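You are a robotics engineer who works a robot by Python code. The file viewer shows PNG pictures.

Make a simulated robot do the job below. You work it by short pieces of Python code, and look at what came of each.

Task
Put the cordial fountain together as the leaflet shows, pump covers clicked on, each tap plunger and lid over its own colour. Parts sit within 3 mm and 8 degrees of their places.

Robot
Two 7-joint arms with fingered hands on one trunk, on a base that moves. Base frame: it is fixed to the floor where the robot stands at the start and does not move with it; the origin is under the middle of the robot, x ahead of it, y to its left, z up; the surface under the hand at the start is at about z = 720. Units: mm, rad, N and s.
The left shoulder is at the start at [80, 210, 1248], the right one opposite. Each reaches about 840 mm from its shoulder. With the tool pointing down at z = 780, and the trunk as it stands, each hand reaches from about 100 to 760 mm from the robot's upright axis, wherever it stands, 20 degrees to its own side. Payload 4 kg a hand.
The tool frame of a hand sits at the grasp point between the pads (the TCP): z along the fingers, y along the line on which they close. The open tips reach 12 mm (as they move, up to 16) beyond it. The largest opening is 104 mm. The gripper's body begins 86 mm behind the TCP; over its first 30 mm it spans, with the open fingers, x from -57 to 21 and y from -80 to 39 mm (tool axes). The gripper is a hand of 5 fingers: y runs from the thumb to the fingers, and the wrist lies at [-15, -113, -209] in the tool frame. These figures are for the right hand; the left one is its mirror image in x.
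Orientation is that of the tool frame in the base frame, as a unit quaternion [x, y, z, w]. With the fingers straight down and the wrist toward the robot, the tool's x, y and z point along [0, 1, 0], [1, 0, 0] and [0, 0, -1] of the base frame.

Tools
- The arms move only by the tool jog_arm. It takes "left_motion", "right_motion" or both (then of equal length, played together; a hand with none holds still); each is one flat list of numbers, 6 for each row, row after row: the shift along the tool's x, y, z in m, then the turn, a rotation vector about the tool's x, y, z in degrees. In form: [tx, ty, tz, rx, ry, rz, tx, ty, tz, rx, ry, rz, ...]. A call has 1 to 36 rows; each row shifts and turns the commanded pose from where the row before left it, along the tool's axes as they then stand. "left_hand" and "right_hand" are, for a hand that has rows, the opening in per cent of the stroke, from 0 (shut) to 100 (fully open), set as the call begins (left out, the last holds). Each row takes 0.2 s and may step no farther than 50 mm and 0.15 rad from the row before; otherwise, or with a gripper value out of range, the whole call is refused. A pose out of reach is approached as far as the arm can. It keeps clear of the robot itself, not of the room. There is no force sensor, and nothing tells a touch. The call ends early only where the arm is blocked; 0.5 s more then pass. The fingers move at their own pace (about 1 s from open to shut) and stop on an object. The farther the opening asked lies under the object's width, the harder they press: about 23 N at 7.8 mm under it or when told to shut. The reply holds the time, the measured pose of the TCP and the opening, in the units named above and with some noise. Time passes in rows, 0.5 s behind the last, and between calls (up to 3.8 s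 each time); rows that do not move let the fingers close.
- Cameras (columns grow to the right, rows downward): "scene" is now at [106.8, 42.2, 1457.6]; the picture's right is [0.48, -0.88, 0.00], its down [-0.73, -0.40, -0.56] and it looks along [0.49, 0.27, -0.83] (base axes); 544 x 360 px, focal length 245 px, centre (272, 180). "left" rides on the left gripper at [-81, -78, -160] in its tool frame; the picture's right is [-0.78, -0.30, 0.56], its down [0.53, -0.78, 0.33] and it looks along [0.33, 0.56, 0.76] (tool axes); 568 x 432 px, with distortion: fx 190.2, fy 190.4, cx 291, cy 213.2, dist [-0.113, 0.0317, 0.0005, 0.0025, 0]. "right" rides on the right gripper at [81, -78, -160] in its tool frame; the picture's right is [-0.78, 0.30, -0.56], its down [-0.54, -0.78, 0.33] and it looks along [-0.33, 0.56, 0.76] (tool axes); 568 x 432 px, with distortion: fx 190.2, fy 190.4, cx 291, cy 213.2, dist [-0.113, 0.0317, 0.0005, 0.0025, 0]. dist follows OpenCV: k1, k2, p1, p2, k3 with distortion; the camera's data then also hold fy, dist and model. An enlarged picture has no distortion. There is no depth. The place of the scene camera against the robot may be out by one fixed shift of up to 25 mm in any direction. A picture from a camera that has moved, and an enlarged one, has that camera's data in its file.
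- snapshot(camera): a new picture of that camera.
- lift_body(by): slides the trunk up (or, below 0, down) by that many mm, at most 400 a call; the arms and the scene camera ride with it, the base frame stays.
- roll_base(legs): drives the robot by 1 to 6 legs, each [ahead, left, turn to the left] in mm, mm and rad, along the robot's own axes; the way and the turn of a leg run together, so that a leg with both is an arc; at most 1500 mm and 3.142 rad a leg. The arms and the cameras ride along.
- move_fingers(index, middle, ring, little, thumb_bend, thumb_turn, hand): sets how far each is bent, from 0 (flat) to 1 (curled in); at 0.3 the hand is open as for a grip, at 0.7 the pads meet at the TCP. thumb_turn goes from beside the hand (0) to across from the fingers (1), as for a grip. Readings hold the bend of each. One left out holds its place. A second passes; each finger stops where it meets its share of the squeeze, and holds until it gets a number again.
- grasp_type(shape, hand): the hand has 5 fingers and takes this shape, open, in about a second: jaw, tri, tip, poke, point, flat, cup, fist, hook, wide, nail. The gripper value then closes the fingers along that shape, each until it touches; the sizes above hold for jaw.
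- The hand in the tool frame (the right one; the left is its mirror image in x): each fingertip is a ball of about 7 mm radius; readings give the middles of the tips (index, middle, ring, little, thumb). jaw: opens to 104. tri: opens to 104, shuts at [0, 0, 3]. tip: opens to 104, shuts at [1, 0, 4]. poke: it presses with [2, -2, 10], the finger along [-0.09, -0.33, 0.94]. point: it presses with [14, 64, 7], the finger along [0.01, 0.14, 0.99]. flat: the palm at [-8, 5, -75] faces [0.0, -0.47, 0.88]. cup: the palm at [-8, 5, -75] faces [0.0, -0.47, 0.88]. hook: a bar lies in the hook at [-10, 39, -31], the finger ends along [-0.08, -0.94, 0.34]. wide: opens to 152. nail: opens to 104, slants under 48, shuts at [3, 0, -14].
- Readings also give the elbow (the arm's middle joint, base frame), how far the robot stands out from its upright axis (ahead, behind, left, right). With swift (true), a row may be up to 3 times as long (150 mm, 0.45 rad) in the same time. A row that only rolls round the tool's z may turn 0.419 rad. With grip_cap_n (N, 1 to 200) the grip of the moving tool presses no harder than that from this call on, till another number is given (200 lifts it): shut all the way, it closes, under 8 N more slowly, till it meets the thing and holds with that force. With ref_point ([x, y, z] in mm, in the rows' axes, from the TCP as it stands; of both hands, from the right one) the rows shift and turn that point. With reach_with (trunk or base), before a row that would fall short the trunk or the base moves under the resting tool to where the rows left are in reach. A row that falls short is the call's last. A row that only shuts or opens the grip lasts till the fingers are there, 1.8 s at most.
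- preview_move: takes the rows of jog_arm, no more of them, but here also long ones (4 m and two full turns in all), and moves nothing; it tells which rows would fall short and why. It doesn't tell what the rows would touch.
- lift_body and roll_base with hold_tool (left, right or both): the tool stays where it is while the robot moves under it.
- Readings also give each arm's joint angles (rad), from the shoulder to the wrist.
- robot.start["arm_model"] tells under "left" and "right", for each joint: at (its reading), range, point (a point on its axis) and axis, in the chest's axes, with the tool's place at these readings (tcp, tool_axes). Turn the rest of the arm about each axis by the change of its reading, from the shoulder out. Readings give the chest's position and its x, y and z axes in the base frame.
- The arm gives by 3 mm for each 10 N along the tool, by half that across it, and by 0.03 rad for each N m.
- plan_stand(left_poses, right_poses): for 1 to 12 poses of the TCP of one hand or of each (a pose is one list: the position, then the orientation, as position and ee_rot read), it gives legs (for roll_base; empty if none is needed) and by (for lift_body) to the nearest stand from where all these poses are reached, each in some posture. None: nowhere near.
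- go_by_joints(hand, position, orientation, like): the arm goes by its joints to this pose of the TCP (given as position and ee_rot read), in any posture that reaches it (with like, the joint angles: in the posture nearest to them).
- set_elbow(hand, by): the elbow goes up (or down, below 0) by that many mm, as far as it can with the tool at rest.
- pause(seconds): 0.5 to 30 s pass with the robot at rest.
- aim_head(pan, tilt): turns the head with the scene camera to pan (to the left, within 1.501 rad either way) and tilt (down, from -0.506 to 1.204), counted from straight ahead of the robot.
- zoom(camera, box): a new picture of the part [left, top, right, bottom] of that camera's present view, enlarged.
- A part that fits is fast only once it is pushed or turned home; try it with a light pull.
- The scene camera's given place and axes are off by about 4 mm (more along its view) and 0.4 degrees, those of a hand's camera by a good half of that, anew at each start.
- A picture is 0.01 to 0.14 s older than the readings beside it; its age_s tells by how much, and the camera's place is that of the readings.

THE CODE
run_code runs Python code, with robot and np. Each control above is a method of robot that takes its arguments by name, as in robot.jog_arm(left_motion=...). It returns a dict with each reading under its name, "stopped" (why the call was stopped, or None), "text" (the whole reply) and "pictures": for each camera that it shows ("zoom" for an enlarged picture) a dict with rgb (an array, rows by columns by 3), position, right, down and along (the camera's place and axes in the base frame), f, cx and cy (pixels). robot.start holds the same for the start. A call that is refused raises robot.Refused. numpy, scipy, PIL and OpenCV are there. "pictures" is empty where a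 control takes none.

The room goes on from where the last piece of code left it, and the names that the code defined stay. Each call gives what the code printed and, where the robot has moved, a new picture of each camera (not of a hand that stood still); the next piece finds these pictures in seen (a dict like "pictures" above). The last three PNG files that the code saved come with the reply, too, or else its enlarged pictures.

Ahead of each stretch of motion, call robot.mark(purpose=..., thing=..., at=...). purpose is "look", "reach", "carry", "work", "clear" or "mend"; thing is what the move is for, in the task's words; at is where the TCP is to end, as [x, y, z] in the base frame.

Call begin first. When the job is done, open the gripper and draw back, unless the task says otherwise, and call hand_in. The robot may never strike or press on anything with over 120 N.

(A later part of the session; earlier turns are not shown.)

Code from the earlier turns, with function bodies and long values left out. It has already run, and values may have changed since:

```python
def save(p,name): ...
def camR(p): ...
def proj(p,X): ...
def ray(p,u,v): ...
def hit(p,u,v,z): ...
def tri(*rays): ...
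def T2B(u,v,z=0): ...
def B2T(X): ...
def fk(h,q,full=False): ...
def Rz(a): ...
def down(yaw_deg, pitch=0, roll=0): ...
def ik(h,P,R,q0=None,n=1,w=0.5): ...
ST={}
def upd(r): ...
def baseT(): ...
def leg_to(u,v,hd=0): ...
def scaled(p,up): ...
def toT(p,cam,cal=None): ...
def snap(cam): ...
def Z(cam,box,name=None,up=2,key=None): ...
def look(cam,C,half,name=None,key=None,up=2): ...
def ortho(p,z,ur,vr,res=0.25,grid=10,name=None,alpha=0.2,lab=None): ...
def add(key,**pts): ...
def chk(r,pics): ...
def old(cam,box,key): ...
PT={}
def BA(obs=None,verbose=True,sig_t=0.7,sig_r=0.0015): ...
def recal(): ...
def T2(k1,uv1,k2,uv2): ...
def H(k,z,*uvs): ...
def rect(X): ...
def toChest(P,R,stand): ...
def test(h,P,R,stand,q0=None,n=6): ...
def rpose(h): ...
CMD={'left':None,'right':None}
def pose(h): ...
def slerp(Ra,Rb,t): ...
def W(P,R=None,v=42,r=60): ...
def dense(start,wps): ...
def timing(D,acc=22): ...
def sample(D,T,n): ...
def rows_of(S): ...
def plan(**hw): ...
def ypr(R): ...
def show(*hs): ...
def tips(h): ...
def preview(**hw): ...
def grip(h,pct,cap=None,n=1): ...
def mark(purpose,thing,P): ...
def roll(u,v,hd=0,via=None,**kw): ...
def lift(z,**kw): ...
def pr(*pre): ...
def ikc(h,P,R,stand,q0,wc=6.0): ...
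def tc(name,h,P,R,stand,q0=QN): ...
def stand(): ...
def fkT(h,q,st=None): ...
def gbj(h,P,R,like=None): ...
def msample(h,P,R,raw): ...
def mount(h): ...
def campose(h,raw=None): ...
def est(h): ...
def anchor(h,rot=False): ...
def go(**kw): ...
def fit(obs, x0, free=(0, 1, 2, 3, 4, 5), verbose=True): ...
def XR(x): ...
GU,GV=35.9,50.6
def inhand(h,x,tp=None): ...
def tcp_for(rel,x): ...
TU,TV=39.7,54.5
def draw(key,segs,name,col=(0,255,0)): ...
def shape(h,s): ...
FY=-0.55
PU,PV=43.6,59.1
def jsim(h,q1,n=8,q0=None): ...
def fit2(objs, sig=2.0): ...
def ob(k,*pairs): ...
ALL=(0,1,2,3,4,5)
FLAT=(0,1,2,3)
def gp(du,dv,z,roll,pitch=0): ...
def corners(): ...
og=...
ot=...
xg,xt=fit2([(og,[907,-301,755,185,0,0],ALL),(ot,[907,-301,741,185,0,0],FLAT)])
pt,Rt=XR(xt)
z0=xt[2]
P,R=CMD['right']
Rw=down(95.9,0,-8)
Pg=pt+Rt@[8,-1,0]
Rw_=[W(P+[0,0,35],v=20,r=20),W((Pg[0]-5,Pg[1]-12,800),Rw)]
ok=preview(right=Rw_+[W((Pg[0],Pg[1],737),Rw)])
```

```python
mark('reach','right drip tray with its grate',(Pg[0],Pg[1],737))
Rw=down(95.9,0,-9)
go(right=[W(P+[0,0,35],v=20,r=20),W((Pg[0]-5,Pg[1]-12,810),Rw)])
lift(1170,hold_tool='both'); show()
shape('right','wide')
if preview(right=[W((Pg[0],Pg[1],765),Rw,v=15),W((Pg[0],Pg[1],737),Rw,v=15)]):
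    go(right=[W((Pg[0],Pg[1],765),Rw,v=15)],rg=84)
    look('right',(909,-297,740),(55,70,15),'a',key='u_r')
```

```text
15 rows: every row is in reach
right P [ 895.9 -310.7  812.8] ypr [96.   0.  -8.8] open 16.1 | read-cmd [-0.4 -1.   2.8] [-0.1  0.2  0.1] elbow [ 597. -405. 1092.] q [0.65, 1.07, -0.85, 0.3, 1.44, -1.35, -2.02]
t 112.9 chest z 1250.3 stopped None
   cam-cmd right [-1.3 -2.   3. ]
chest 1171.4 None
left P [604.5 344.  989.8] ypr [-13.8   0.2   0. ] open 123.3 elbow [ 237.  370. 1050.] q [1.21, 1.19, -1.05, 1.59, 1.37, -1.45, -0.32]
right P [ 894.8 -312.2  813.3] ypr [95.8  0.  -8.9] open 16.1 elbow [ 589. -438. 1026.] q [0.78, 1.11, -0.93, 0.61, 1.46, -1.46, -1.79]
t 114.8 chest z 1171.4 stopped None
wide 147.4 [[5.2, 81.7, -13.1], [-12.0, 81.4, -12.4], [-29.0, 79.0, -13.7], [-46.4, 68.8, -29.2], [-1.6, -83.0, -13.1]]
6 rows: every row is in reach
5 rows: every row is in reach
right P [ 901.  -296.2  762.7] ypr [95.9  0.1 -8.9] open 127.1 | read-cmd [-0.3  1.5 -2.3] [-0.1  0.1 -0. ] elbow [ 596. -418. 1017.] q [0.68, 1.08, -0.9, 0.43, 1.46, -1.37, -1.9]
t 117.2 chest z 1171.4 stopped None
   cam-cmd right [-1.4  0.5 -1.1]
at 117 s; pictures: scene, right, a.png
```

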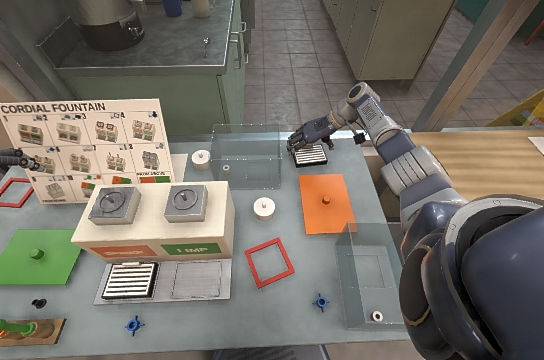

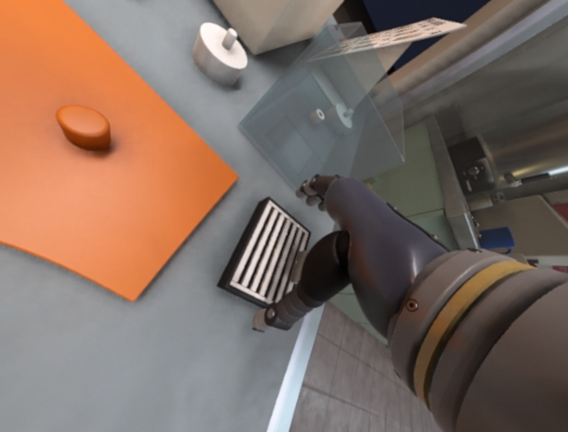

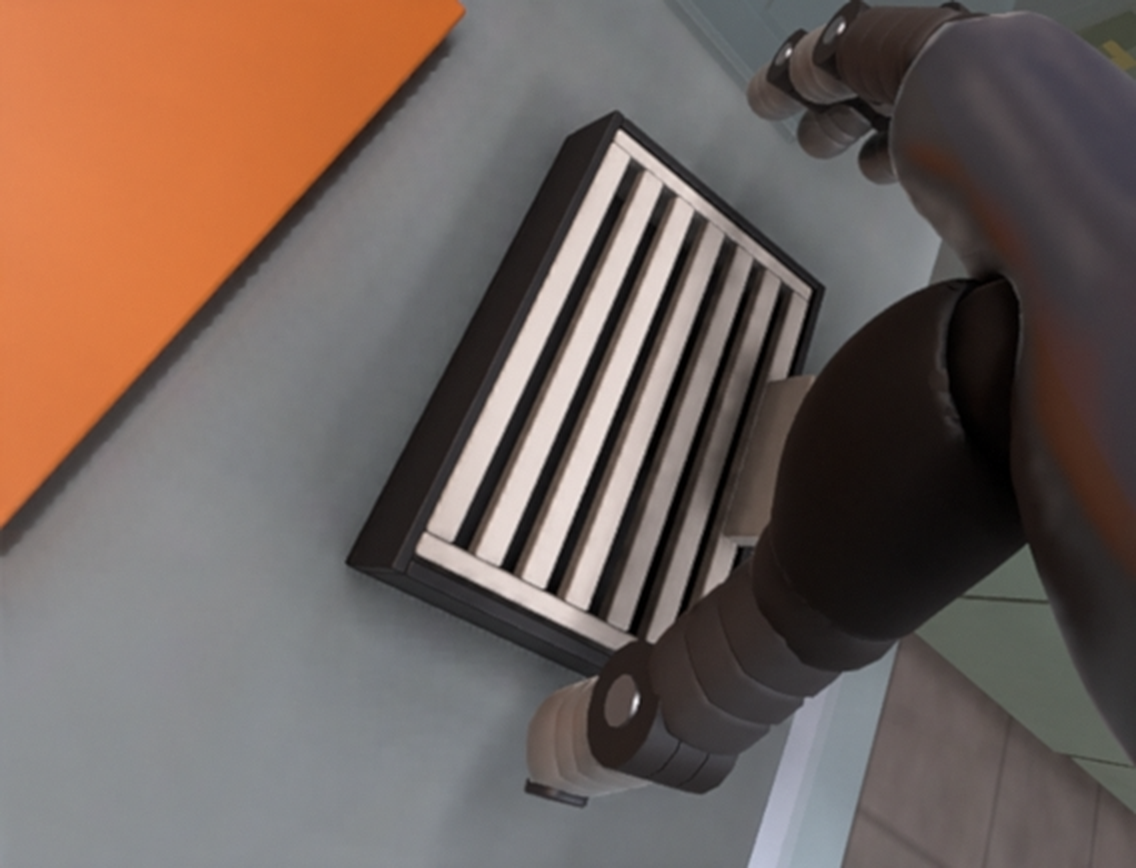

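```python
x=fit([('u_r',(TU,-TV,0),(616,110)),('u_r',(-TU,-TV,0),(827,290)),('u_r',(TU,TV,0),(392,569)),('u_r',(TU,TV,-21.5),(346,562)),('u_r',(TU,-TV,-21.5),(569,136))],[909,-297,741,186,0,0],free=(0,1,2,3))
cp=campose('right'); print(cp[0])
pt,Rt=XR(x); d=pt+Rt@[8,0,0]-cp[0]; print(d)
P,R=CMD['right']
go(right=[W((P[0]+d[0],P[1]+d[1],738.5),down(x[3]-90,0,-9),v=12)])
grip('right',0,cap=15,n=6)
mark('carry','right drip tray with grate to the lime pocket',(500,45,752))
P,R=CMD['right']
go(right=[W(P+[0,0,16],v=4)],post=4)
print(ST['right_fingertips'])
look('right',(909,-297,750),(55,70,15),'a',key='u_r');look('scene',(909,-297,750),(55,70,22),'b',key='u_s')
```

```text
fit [ 908.9 -298.5  741.4  185.9    0.     0. ] sd [0.3 0.3 0.7 0.2] res [2.0, 1.0, 2.0, 2.0, 1.0]
[ 900.  -297.2  763.9]
[  0.9  -2.1 -22.6]
right P [ 901.9 -298.2  737. ] ypr [95.9  0.1 -8.9] open 126.4 | read-cmd [-0.4  1.7 -1.5] [-0.1  0.1  0. ] elbow [ 603. -404. 1020.] q [0.61, 1.09, -0.87, 0.27, 1.48, -1.34, -2.01]
t 118.3 chest z 1171.4 stopped None
   cam-cmd right [-1.2 -0.4 -0.7]
right P [ 903.2 -300.5  740.6] ypr [95.8  0.7 -9. ] open 98.8 | read-cmd [ 0.9 -0.7  2.1] [-0.7 -0.  -0. ] elbow [ 602. -403. 1021.] q [0.62, 1.09, -0.88, 0.28, 1.47, -1.33, -2.0]
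t 120.5 chest z 1170.2 stopped None
[[6.2, 57.3, 2.6], [-11.0, 57.0, 4.1], [-26.5, 57.4, 0.1], [-42.0, 51.9, -16.0], [-0.2, -63.6, 0.1]]
5 rows: every row is in reach
right P [ 902.3 -300.3  752.7] ypr [95.9  0.1 -8.9] open 103.9 | read-cmd [-0.  -0.5 -1.8] [-0.1  0.1  0. ] elbow [ 602. -405. 1018.] q [0.65, 1.09, -0.88, 0.35, 1.46, -1.36, -1.96]
t 122.4 chest z 1171.1 stopped None
   cam-cmd right [ 0.2  0.1 -2.7]
[[6.2, 57.3, 2.6], [-11.0, 57.0, 4.1], [-26.5, 57.4, 0.1], [-43.7, 51.4, -16.0], [-0.8, -64.4, 0.3]]
at 122 s; pictures: scene, right, a.png, b.png
```

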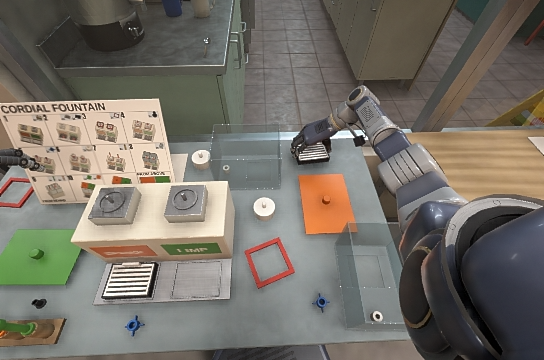

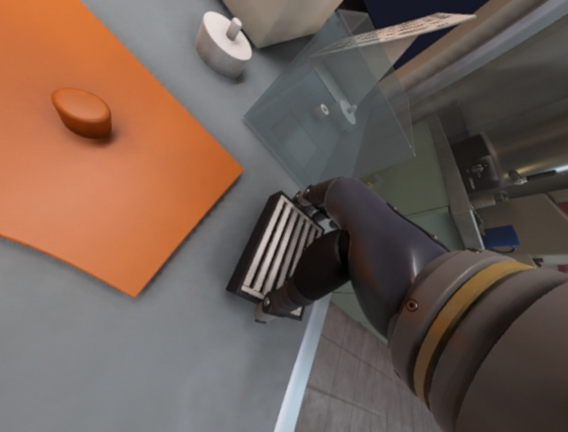

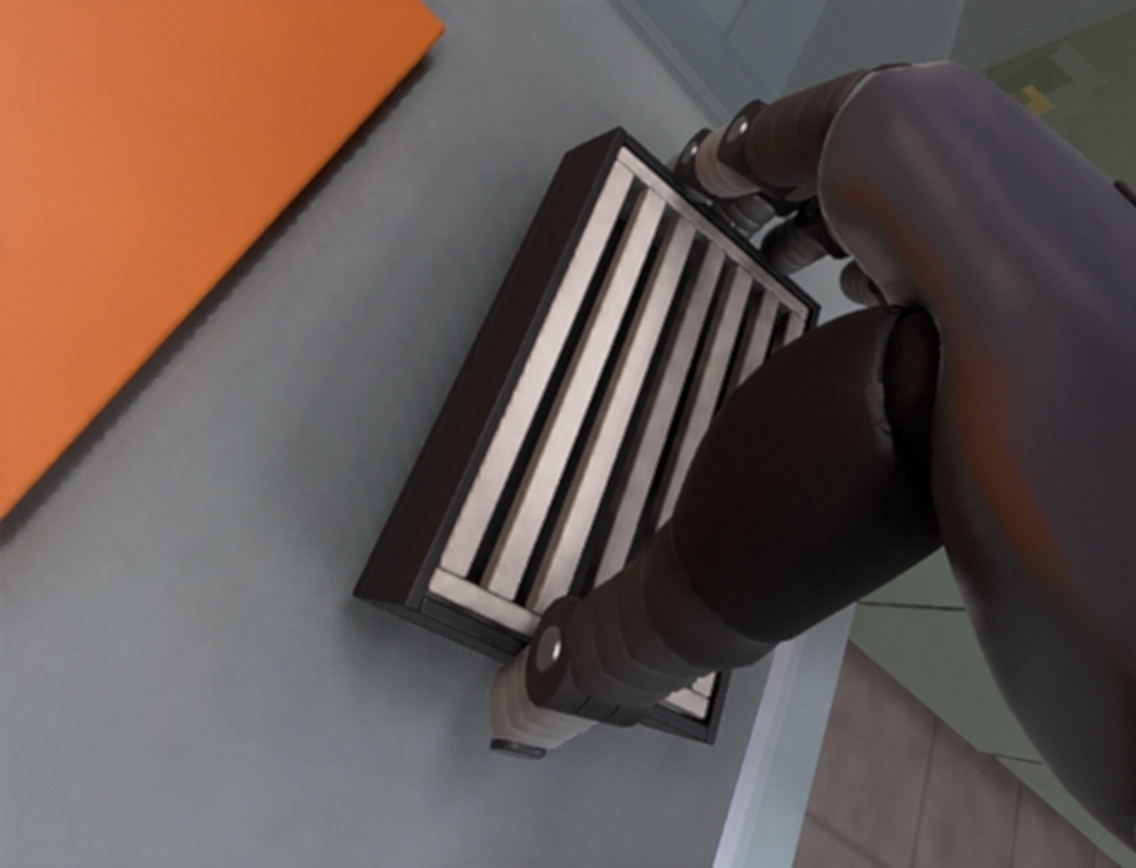

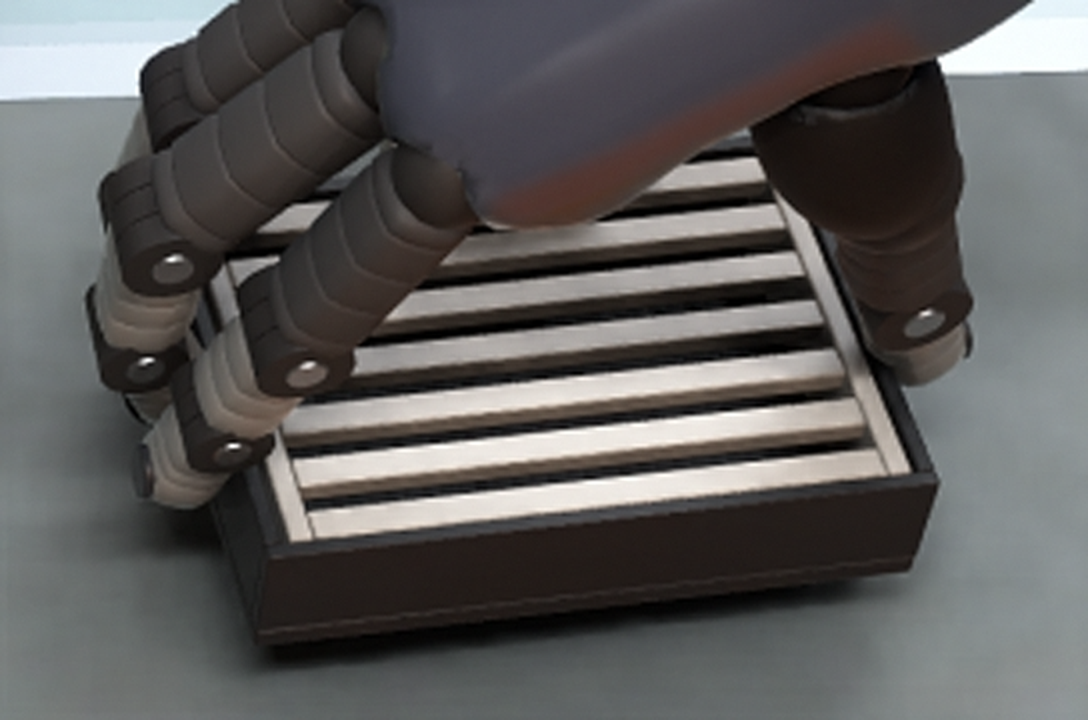

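```python
RES={'left':[],'right':[]}
_go2=go
def go(free=True,**kw):
    for h in RES:
        if CMD[h] is None: RES[h]=[np.zeros(3)]
    r=_go2(**kw)
    for h in RES:
        if kw.get(h) and free:
            d=est(h)[0]-CMD[h][0]
            if np.linalg.norm(d)<5: RES[h]=(RES[h]+[d])[-6:]
    return r
def true(h):
    if CMD[h] is None: return est(h)
    return CMD[h][0]+(np.mean(RES[h],0) if RES[h] else 0),CMD[h][1]
def sync(h):
    if CMD[h] is None: CMD[h]=est(h); RES[h]=[np.zeros(3)]; return
    if RES[h]:
        m=np.mean(RES[h],0); CMD[h]=(CMD[h][0]+m,CMD[h][1]); RES[h]=[d-m for d in RES[h]]
x=fit([('u_r',(TU,-TV,0),(621,127)),('u_r',(-TU,-TV,0),(820,309)),('u_r',(TU,TV,0),(407,607)),('u_r',(TU,TV,-21.5),(354,594)),('u_r',(TU,-TV,-21.5),(566,153)),('u_r',(-TU,TV,0),(713,745))],[909,-297,752,186,0,0])
relT=inhand('right',x,campose('right'))
lift(1250); sync('right')
P,R=CMD['right']
go(right=[W(P+[-60,0,60],v=25,r=40),W((669,-292,910),down(100,0,-9),v=32)])
roll(120,130,0); print(np.round(baseT(),3).tolist()); show(); print(ST['right_fingertips'])
```

```text
fit [ 911.7 -303.3  752.2  186.9   -1.3   -1.7] sd [0.4 0.3 0.6 0.2 0.5 0.4] res [1.0, 1.0, 1.0, 2.0, 0.0, 1.0]
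chest 1248.0 None
11 rows: every row is in reach
right P [ 668.3 -291.9  908.2] ypr [100.   -0.1  -9.4] open 103.3 | read-cmd [-0.7  0.1 -1.8] [ 0.1 -0.4 -0. ] elbow [ 397. -460.  991.] q [1.52, 0.58, -1.2, 1.77, 1.24, -1.74, -1.46]
t 127.5 chest z 1248.4 stopped None
   cam-cmd right [-1.7 -0.7 -0.5]
base [119.1 130.6  -0. ] None
[119.052, 130.607, -0.008]
left P [ 632.6  464.  1069.6] ypr [-31.8   0.1  -0.1] open 123.3 elbow [ 291.  604. 1129.] q [1.21, 1.2, -1.05, 1.59, 1.38, -1.45, -0.32]
right P [ 498.  -161.9  908.2] ypr [82.4  0.  -9.4] open 102.9 elbow [ 191. -239.  995.] q [1.52, 0.58, -1.2, 1.77, 1.24, -1.74, -1.46]
t 129.8 chest z 1247.9 stopped None
[[6.2, 57.3, 2.6], [-11.2, 56.6, 5.2], [-26.7, 56.1, 0.7], [-43.7, 51.4, -16.0], [-1.4, -64.3, -1.3]]
at 130 s; pictures: scene, right, left
```

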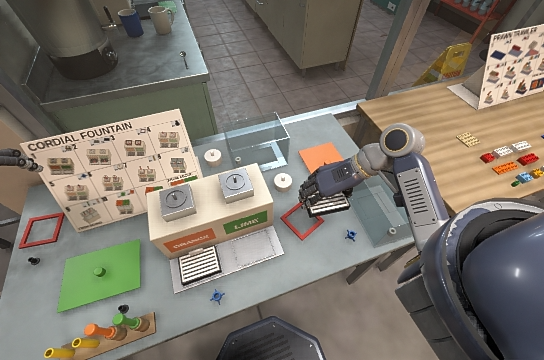

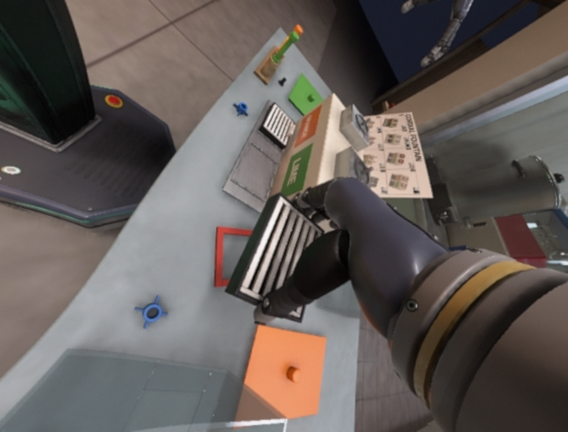

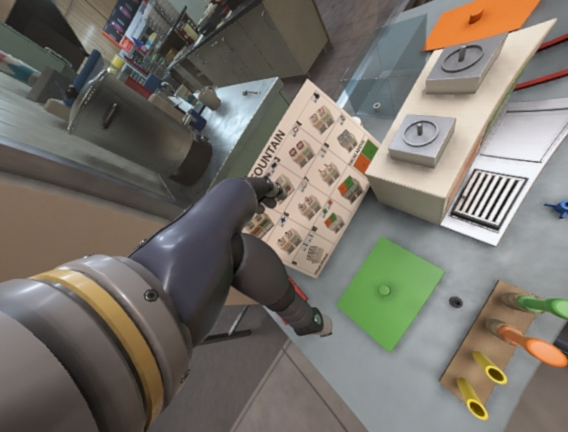

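```python
sync('right')
A=tcp_for(relT,[502,45.5,767,180+FY,0,0]); print(A[0],ypr(A[1]))
go(right=[W((490,-60,830),A[1],v=32,r=50),W(A[0]+[-2,0,25],A[1],v=30,r=20),W(*A,v=12)])
upd(robot.aim_head(pan=0.0,tilt=1.0))
look('right',(503,45,745),(50,65,18),'a',key='v_r'); look('left',(503,60,745),(50,65,18),'b',key='v_l'); look('scene',(503,45,745),(50,65,18),'c',key='v_s')
```

```text
[493.4  50.2 766.2] [ 88.4   1.6 -10.2]
11 rows: every row is in reach
right P [496.6  51.  765.3] ypr [ 88.2   1.5 -10.2] open 102.8 | read-cmd [ 3.2  0.8 -0.9] [ 0.1 -0.  -0.1] elbow [ 184. -146.  952.] q [1.55, 0.2, -1.84, 1.63, 0.75, -1.25, -1.4]
t 132.6 chest z 1247.7 stopped None
   cam-cmd right [ 2.6  0.4 -0.6]
at 134 s; pictures: scene, right, a.png, b.png, c.png
```

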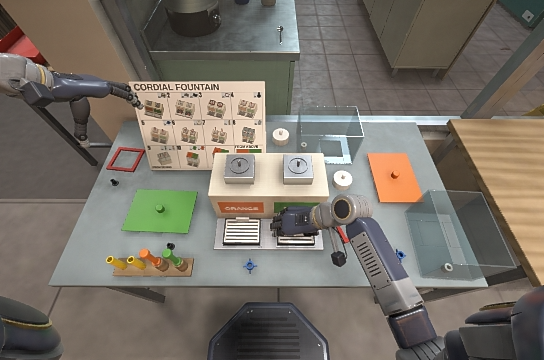

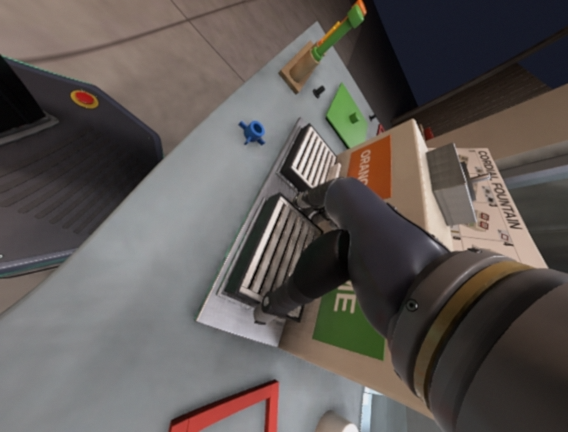

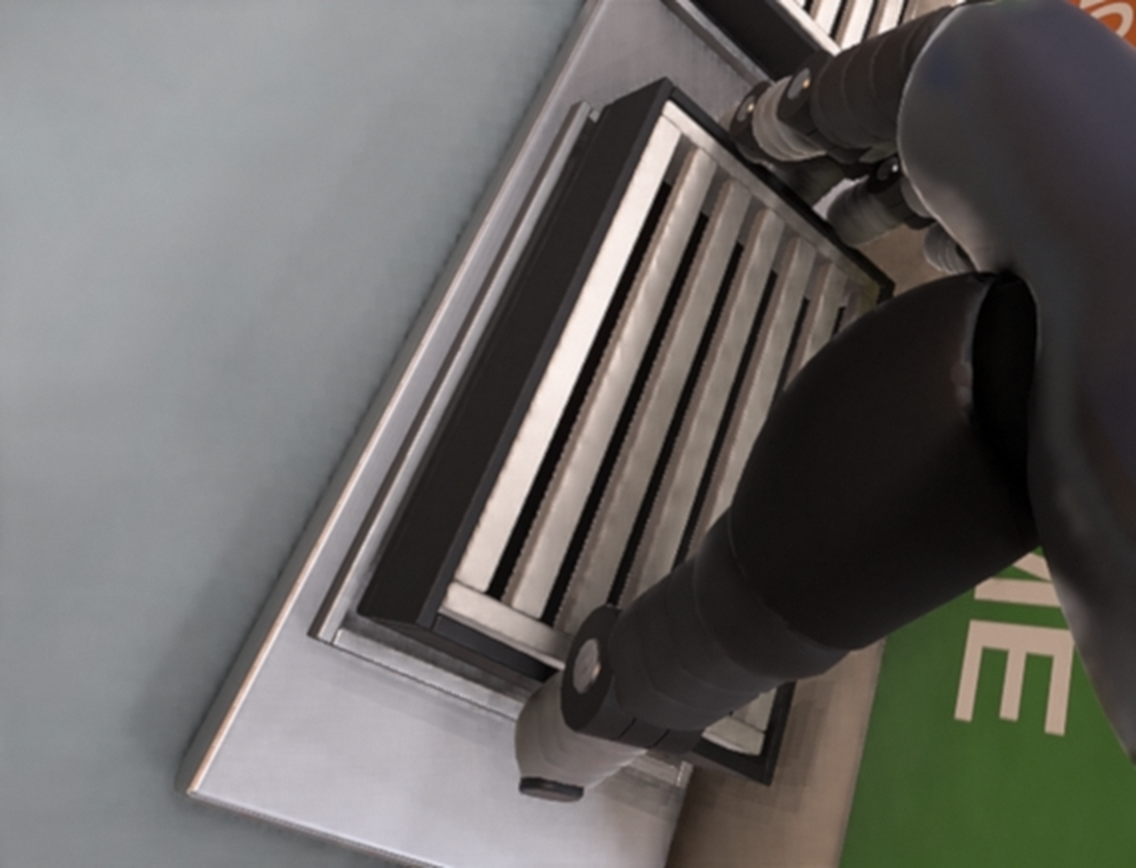

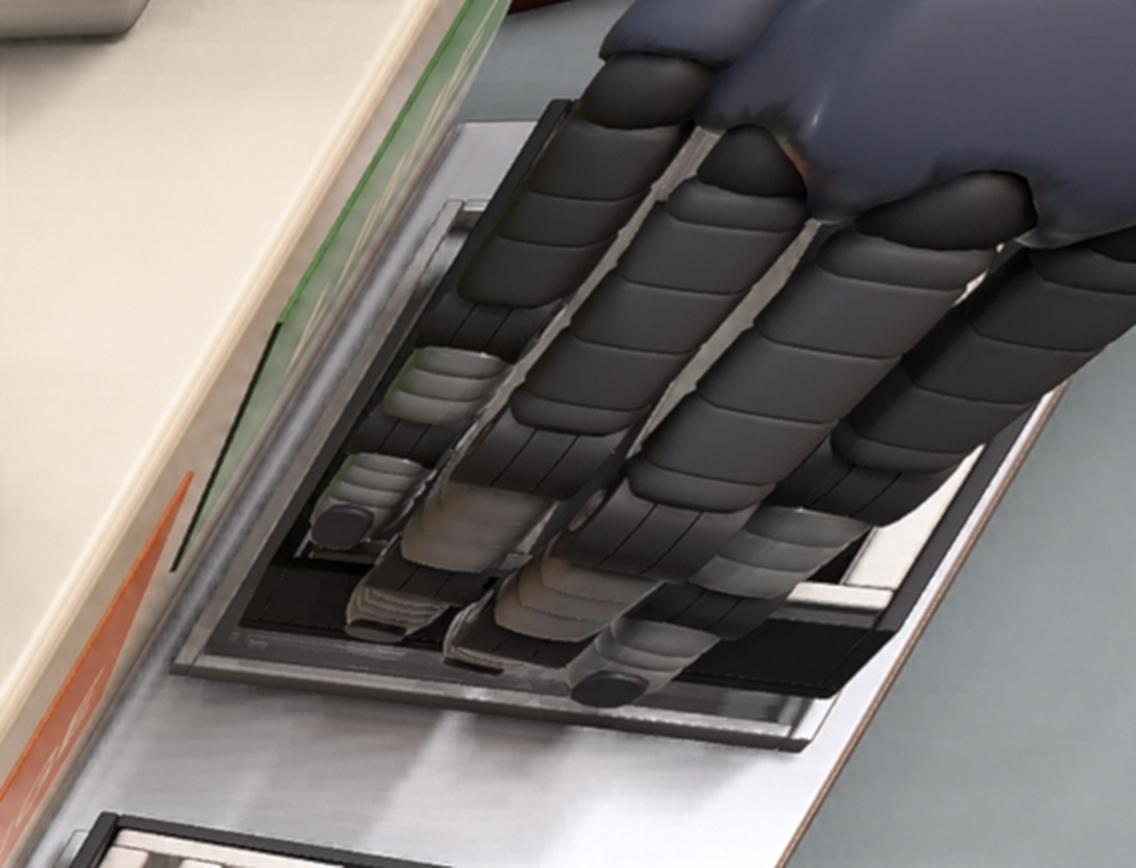

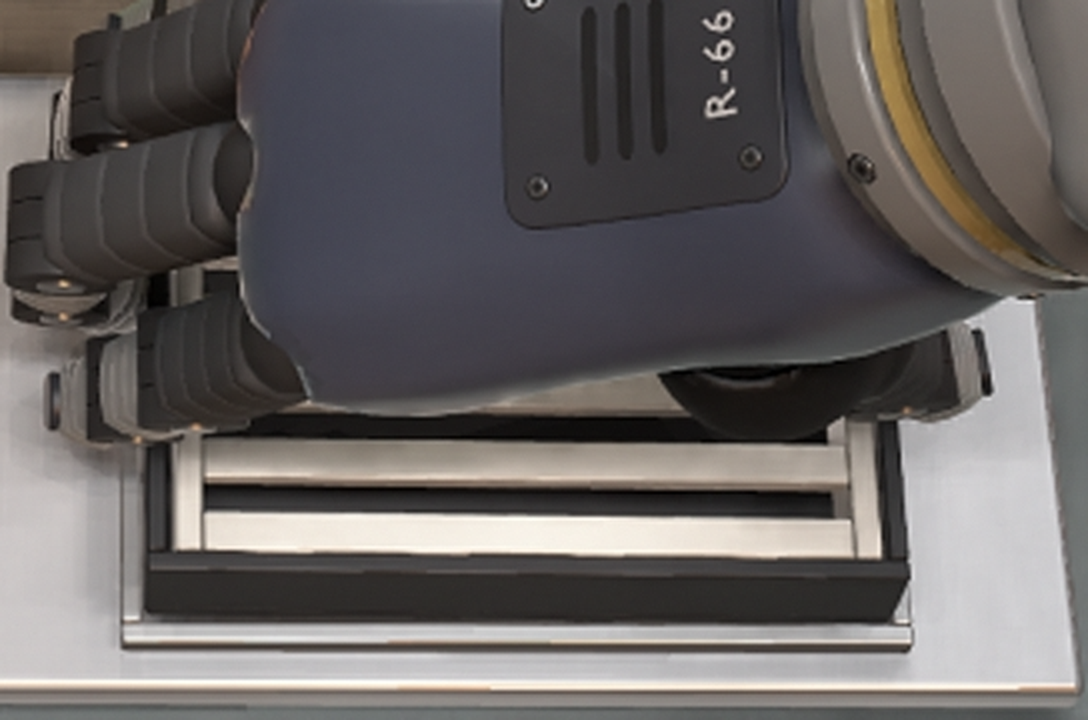

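```python
ot=ob('v_r',((TU,-TV,0),(665,76)),((TU,-TV,-21.5),(600,107)),((-TU,-TV,0),(895,286)),((TU,TV,0),(418,625)),((TU,TV,-21.5),(357,612)),((-TU,TV,0),(770,785)))+\
 ob('v_l',((-TU,-TV,-21.5),(238,626)),((TU,-TV,0),(895,631)),((TU,-TV,-21.5),(833,698)),((-TU,TV,0),(553,99)))+\
 ob('v_s',((TU,-TV,0),(148,568)),((TU,TV,0),(909,576)),((TU,-TV,-21.5),(145,612)),((TU,TV,-21.5),(892,621)))
op=ob('v_r',((-PU,PV,0),(581,101)),((-PU,-PV,0),(314,636)),((PU,-PV,0),(685,785)))+ob('v_l',((PU,PV,0),(174,664)),((-PU,PV,0),(810,739)),((PU,-PV,0),(447,200)))+ob('v_s',((-PU,PV,0),(122,641)),((-PU,-PV,0),(913,643)))
xt,xp=fit2([(ot,[503,45,767,180,0,0],ALL),(op,[506,45,735,0,0,0],FLAT)])
```

```text
fit [502.8  46.  765.7 178.8   0.1   0.8]
fit [505.9  45.7 735.5  -0.3   0.    0. ]
res [2, 2, 3, 2, 2, 1, 1, 3, 3, 1, 1, 1, 4, 3, 3, 4, 3, 1, 3, 1, 2, 2] shifts {'v_r': [-1.3, 1.6, 0.2], 'v_l': [0.4, -0.7, 0.9], 'v_s': [0.9, -0.9, -1.2]}
at 134 s; pictures: none, as the robot has not moved
```

```python
relT=inhand('right',xt,CMD['right'])
A=tcp_for(relT,[xp[0],xp[1],760,179.55,0,0]); B=tcp_for(relT,[xp[0],xp[1],752.3,179.55,0,0])
go(right=[W(*A,v=4,r=0.5),W(*B,v=3)],free=False)
look('right',(503,45,740),(50,65,12),'a',key='v_r'); look('left',(505,85,740),(50,30,14),'b',key='v_l')
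```

```text
5 rows: every row is in reach
right P [497.4  51.1 756.9] ypr [ 89.    0.6 -10.1] open 102.8 | read-cmd [0.9 1.3 4. ] [ 0.2  0.1 -0.1] elbow [ 184. -144.  952.] q [1.53, 0.19, -1.81, 1.59, 0.78, -1.24, -1.46]
t 135.1 chest z 1247.8 stopped None
   cam-cmd right [0.7 0.8 3.3]
at 135 s; pictures: scene, right, a.png, b.png
```

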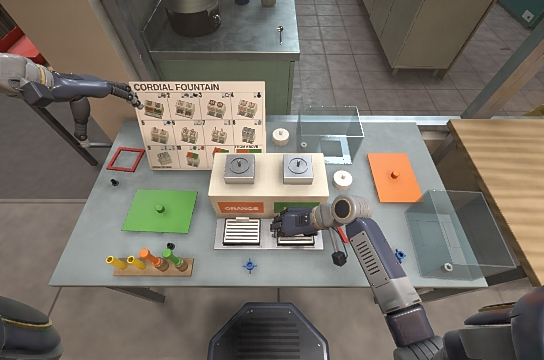

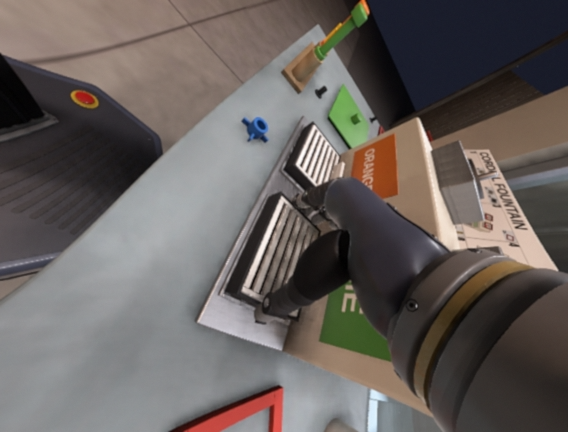

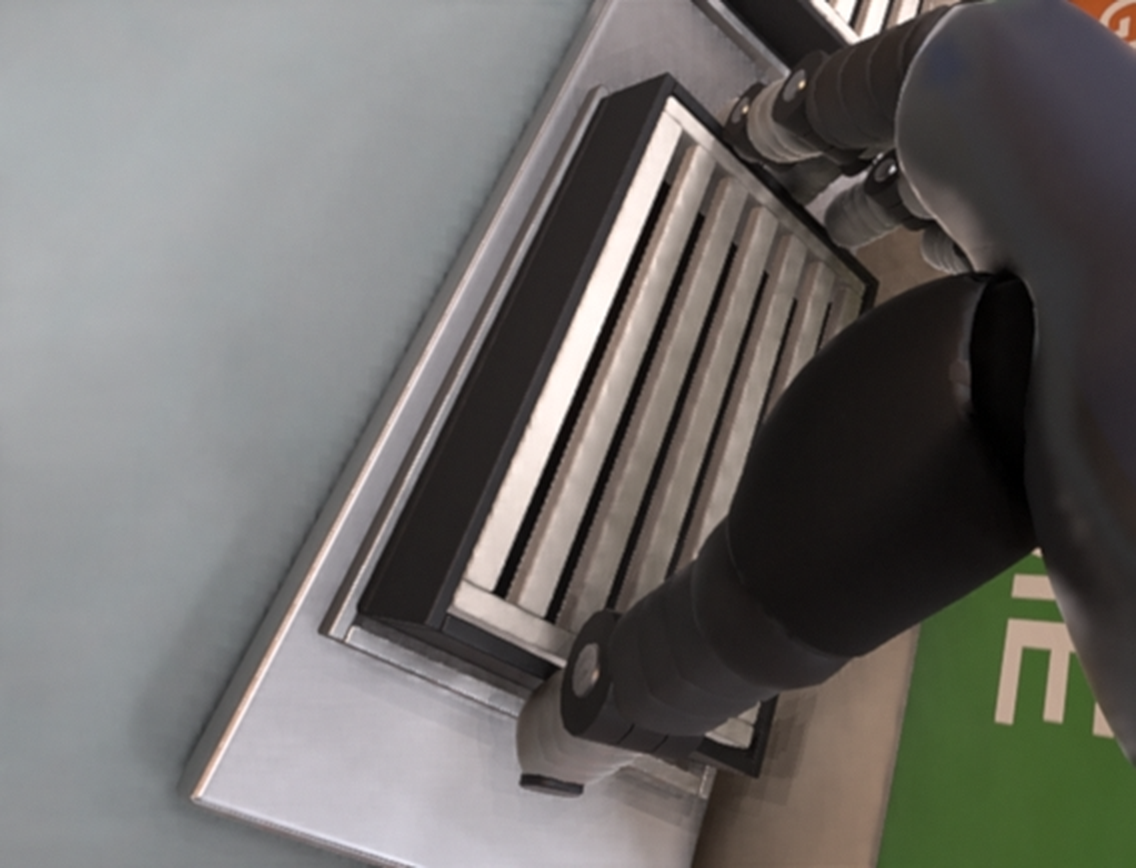

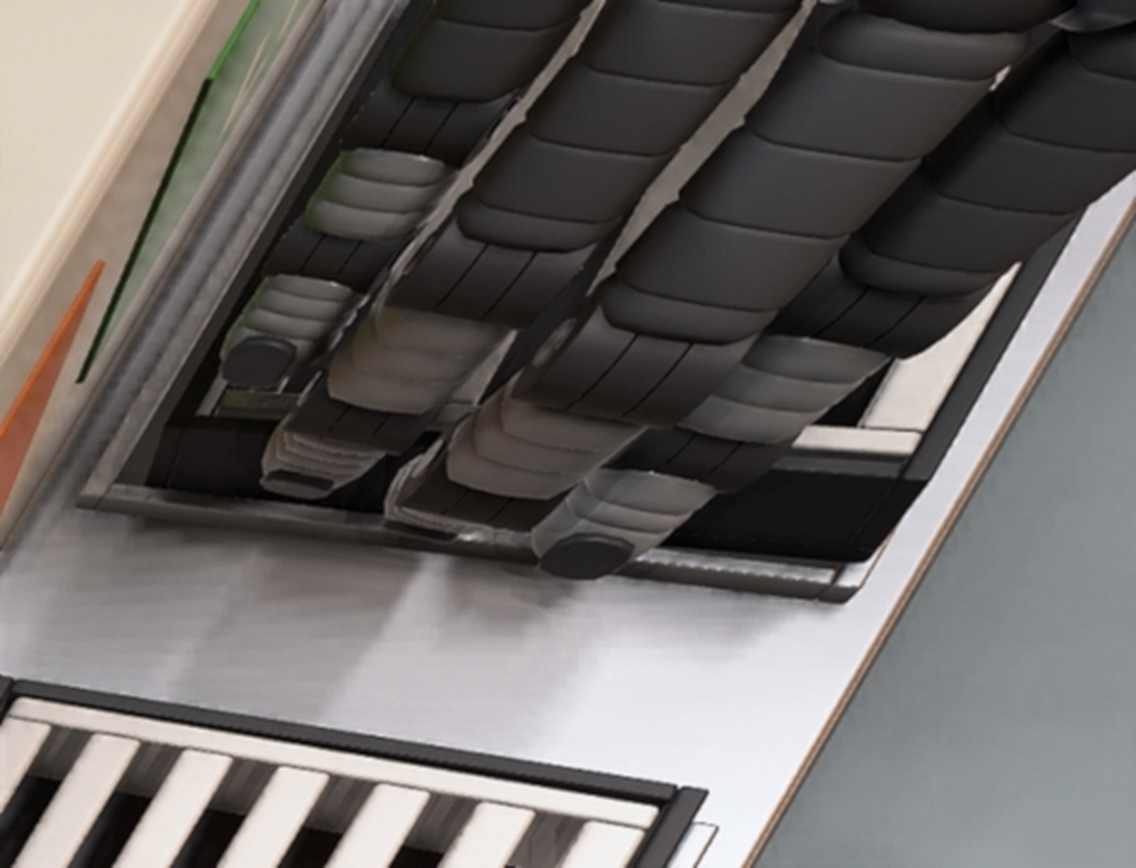

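```python
P,R=CMD['right']
mark('mend','right drip tray: slide it off the front rim into the pocket',P+[3,0,0])
go(right=[W(P+[0,0,3.5],v=3,r=0.3),W(P+[3.5,-0.5,3.5],v=2)],free=False,post=1)
go(right=[W(P+[3.0,-0.5,0.5],v=2)],free=False)
look('right',(503,45,740),(50,65,12),'a',key='v_r'); look('left',(505,85,740),(50,30,14),'b',key='v_l')
```

```text
4 rows: every row is in reach
right P [501.1  49.6 760.1] ypr [89.   0.7 -9.9] open 103.5 | read-cmd [1.1 0.3 3.7] [ 0.1  0.2 -0.1] elbow [ 185. -137.  950.] q [1.48, 0.17, -1.74, 1.59, 0.77, -1.27, -1.47]
t 136.9 chest z 1247.7 stopped None
   cam-cmd right [1.2 0.5 2. ]
right P [499.4  50.3 756.4] ypr [ 89.    0.7 -10.1] open 103.5 | read-cmd [-0.1  1.   3. ] [ 0.1  0.1 -0.1] elbow [ 187. -142.  950.] q [1.5, 0.18, -1.76, 1.58, 0.77, -1.26, -1.47]
t 137.6 chest z 1247.7 stopped None
   cam-cmd right [ 0.9 -0.6  1.2]
at 138 s; pictures: scene, right, a.png, b.png
```

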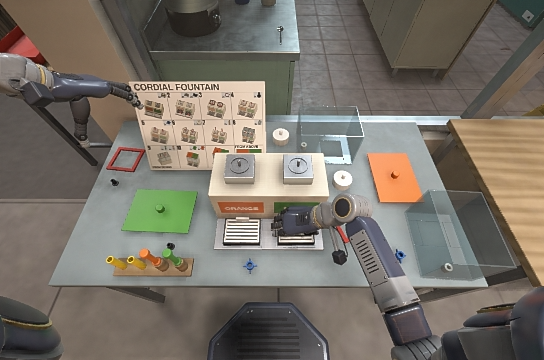

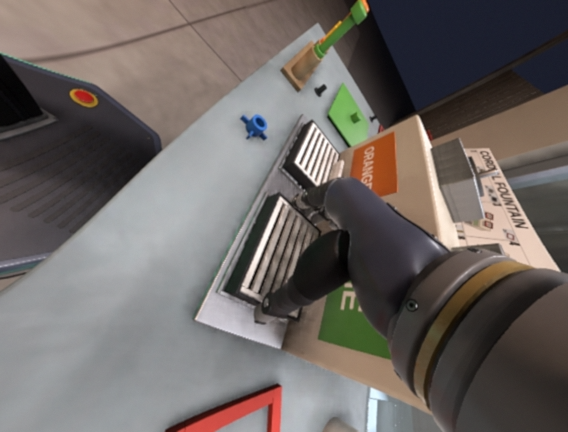

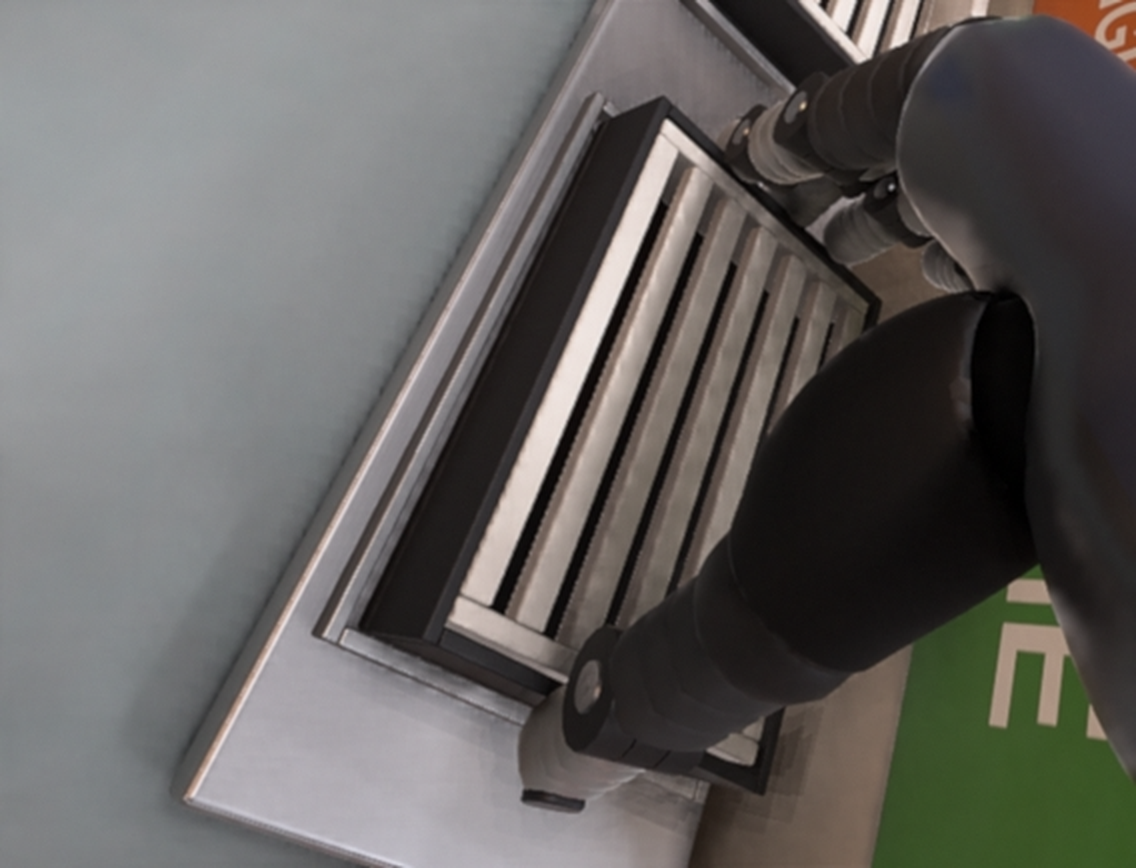

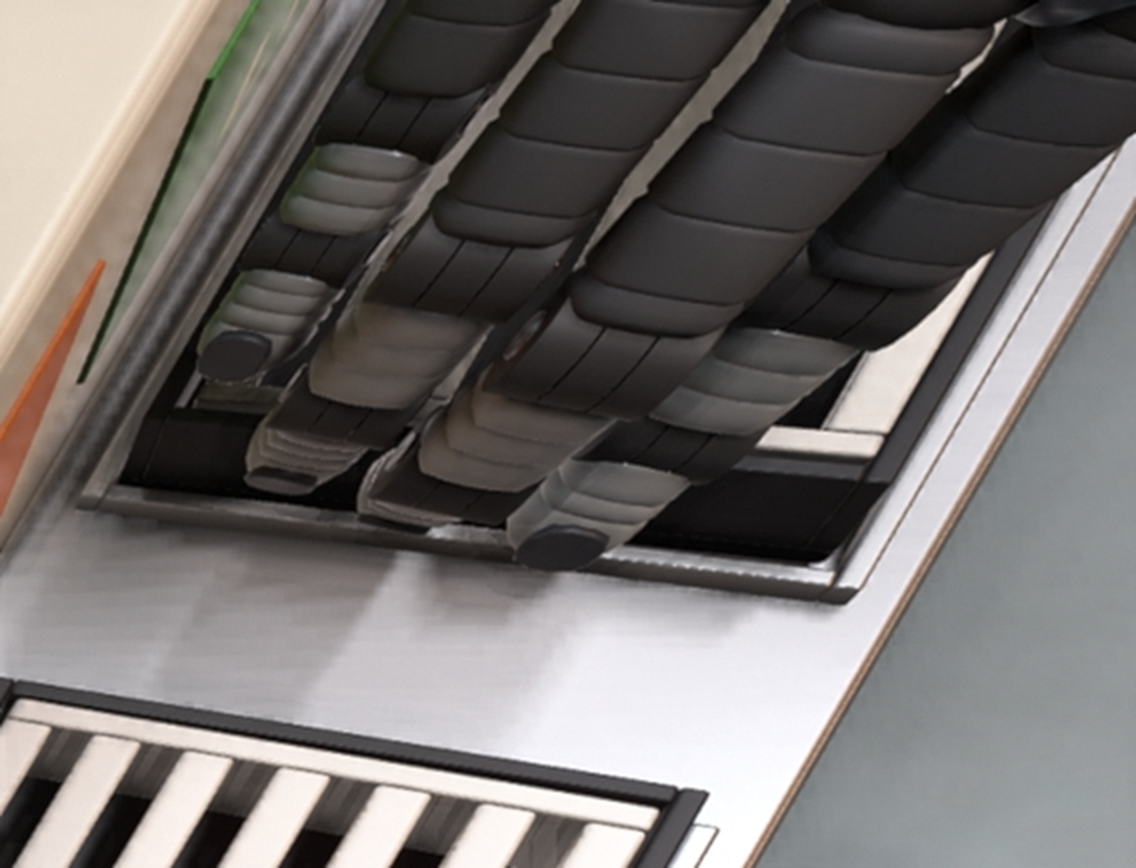

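```python
mark('clear','right drip tray in its pocket',(485,30,830))
grip('right',82,cap=200)
K2=np.array([PT[k] for k in('K2BL','K2BR','K2FR','K2FL')]); rect(K2); k2c=K2.mean(0)
sync('right'); P,R=CMD['right']
mark('reach','gasket (right)',(k2c[0],k2c[1],732))
Rk=down(19.9)
Rw_=[W(P+[-4,0,40],v=15,r=20),W(P+[-15,-60,75],down(70,0,-5),r=50),W((k2c[0]-5,k2c[1]-3,800),Rk,r=20),W((k2c[0],k2c[1],770),Rk,v=20)]
preview(right=Rw_+[W((k2c[0],k2c[1],730),Rk,v=20)])
S,n=plan(right=Rw_)
for P,R in S['right'][::2]: print(P.round(),ypr(R).round(),'cam',(P+R@[81,-78,-160]).round(),'little',(P+R@[-58,75,-30]).round(),'idx',(P+R@[15,85,0]).round(),'wr',(P+R@[-15,-113,-209]).round())
```

```text
right P [499.6  50.1 756.3] ypr [ 89.    0.8 -10.1] open 124.9 | read-cmd [0.1 0.8 2.9] [-0.1  0.  -0.1] elbow [ 187. -142.  950.] q [1.5, 0.18, -1.75, 1.58, 0.77, -1.26, -1.47]
t 139.0 chest z 1247.7 stopped None
[[5.6, 70.0, -4.5], [-10.9, 69.4, -2.4], [-26.8, 69.7, -6.1], [-43.6, 66.7, -25.6], [0.3, -70.1, -4.0]]
 [[574.7, -71.7], [610.4, -169.1], [513.5, -204.4], [477.9, -106.9]] centre [ 544.1 -138. ] sides [103.7 103.1 103.8 103. ] ang [ -69.9 -160.   110.    20. ]
16 rows: every row is in reach
[501.  50. 753.] [ 89.   1. -10.] cam [392. -25. 897.] little [554. 124. 792.] idx [487. 135. 749.] wr [477. -60. 963.]
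[499.  49. 776.] [ 89.   1. -10.] cam [389. -25. 920.] little [552. 124. 815.] idx [485. 135. 772.] wr [475. -60. 986.]
[492.  20. 810.] [80.  0. -8.] cam [378. -38. 958.] little [557.  85. 847.] idx [492. 107. 808.] wr [ 459.  -88. 1020.]
[493. -22. 822.] [65. -0. -5.] cam [375. -54. 974.] little [575.  24. 857.] idx [515.  62. 821.] wr [ 443. -124. 1031.]
[506. -60. 817.] [51. -1. -3.] cam [387. -65. 972.] little [597. -38. 851.] idx [548.  15. 817.] wr [ 437. -152. 1026.]
[522. -99. 809.] [36. -0. -2.] cam [407. -76. 966.] little [ 616. -101.  841.] idx [582. -36. 809.] wr [ 435. -174. 1017.]
[ 537. -135.  798.] [22. -0. -0.] cam [434. -89. 958.] little [ 629. -161.  829.] idx [611. -89. 798.] wr [ 438. -191. 1007.]
[ 544. -138.  770.] [20. -0.  0.] cam [443. -88. 930.] little [ 634. -167.  800.] idx [619. -95. 770.] wr [ 443. -191.  979.]
at 139 s; pictures: scene, right
```

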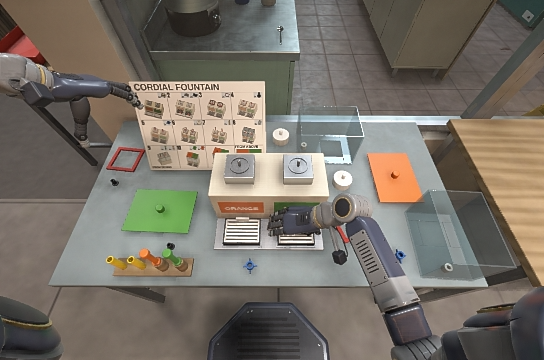

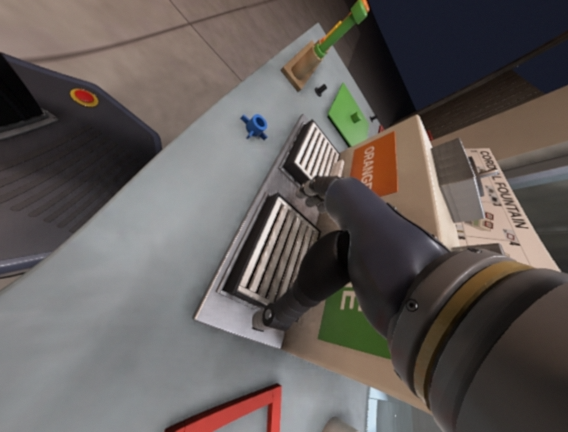

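```python
def hand_spheres(h,o,shp='jaw'):
    S=[]; y=o/2+7
    fx=[(6,3),(-11,4),(-28,0),(-43,-17)]
    for i,(x,z) in enumerate(fx):
        if shp in('tip','nail') and i>0: S+=[((x,38,-35),10),((x,15,-40),9)]
        else: S+=[((x if shp=='jaw' or shp=='wide' else 1,y,z),7.5),((x,max(y+3,22),z-15),9),((x*1.05,max(y+2,40),z-38),10)]
    for x in(12,-8,-28,-47): S.append(((x,30,-75),11))
    for x in(5,-42):
        for yy,z in[(15,-95),(-20,-115),(-50,-130)]: S.append(((x,yy,z),18))
    S+=[((0,-y,2),7.5),((0,-y-8,-22),11),((0,-0.5*y-32,-55),17),((0,-52,-90),23),((-15,-72,-152),42),((-15,-113,-209),55),((86,-86,-171),28),((35,-98,-190),16)]
    C=np.array([s[0] for s in S],float); r=np.array([s[1] for s in S],float)
    if h=='left': C[:,0]*=-1
    return C,r
OB={'body':((557.5,-40,720),(707,290,879)),'platL':((592,165,879),(671,244,913)),'platR':((591,5,879),(670,84,913)),'pinL':((627,200,913),(636,209,938)),'pinR':((626,41,913),(635,50,938)),
 'B1':((779,-186,720),(927,20,871)),'B2':((372,-458,720),(580,-305,871)),'plO':((395,412,720),(423,441,863)),'plG':((395,357,720),(423,386,863)),'tu1':((400,533,720),(420,552,803)),'tu2':((400,478,720),(420,497,803)),
 'C2':((667,-160,720),(728,-99,770)),'C1':((870,48,720),(932,110,770)),'trays':((466,-11,720),(548,262,768)),'wall':((1003,-1500,0),(1100,1500,740)),'pillar':((1003,560,0),(1100,1100,2000))}
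def boxd(C,b):
    lo,hi=np.array(b); d=np.maximum(np.maximum(lo-C,C-hi),0); return np.linalg.norm(d,axis=1)
def leafd(C):
    a=np.array([750,720.]);b=np.array([902,987.]); t=np.clip(((C[:,[0,2]]-a)@(b-a))/((b-a)@(b-a)),0,1)
    d=np.linalg.norm(C[:,[0,2]]-(a+t[:,None]*(b-a)),axis=1); dv=np.maximum(np.maximum(136-C[:,1],C[:,1]-556),0); return np.hypot(d,dv)
def clear(h,wps,o,shp='jaw',extra=None,lim=25):
    D=dense(pose(h),wps); C,r=hand_spheres(h,o,shp)
    if extra: C=np.vstack([C,[e[0] for e in extra]]); r=np.r_[r,[e[1] for e in extra]]
    best={}
    for P,R,_ in D[::2]+D[-1:]:
        X=C@R.T+P
        for n in list(OB)+['leaflet']:
            d=(leafd(X) if n=='leaflet' else boxd(X,OB[n]))-r; i=d.argmin()
            if n not in best or d[i]<best[n][0]: best[n]=(d[i],P.round().tolist(),C[i].round().tolist())
    for n,b in best.items():
        if b[0]<lim: print('  near',n,'%.0f'%b[0],'at',b[1],'part',b[2])
P,R=CMD['right']
Rw_=[W(P+[-5,0,45],v=15,r=20),W((470,-115,815),down(80,0,-4),r=50),W((505,-160,805),down(35),r=40),W((k2c[0],k2c[1],775),Rk,v=25)]
clear('right',Rw_+[W((k2c[0],k2c[1],731),Rk,v=25)],125,'wide'); preview(right=Rw_+[W((k2c[0],k2c[1],731),Rk,v=25)])
```

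```text
near body 9 at [501.0, 50.0, 753.0] part [-43.0, 70.0, -17.0]
  near trays -9 at [501.0, 50.0, 753.0] part [6.0, 72.0, -12.0]
17 rows: every row is in reach
at 139 s; pictures: scene
```

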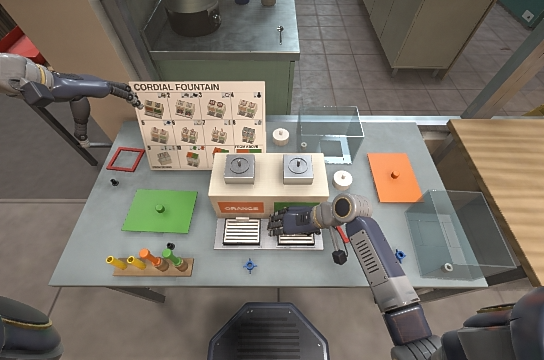

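```python
go(right=Rw_)
print(ST['right_fingertips'])
look('right',(544,-138,724),(70,70,8),'a',key='w_r'); look('scene',(506,125,745),(50,150,15),'b',key='w_s'); look('left',(800,660,724),(70,70,8),'c',key='w_l')
```

```text
15 rows: every row is in reach
right P [ 543.5 -137.   777.3] ypr [19.9 -0.1  0.2] open 124.3 | read-cmd [-0.7  1.   2.3] [ 0.2 -0.  -0. ] elbow [ 149. -256. 1009.] q [1.75, 0.63, -1.95, 1.68, 0.73, -0.8, -0.23]
t 142.7 chest z 1247.7 stopped None
   cam-cmd right [ 0.4 -0.8  3.2]
[[4.7, 68.2, -3.6], [-10.9, 69.4, -2.4], [-28.0, 69.5, -5.6], [-43.6, 66.7, -25.6], [0.3, -70.1, -4.0]]
at 143 s; pictures: scene, right, a.png, b.png, c.png
```

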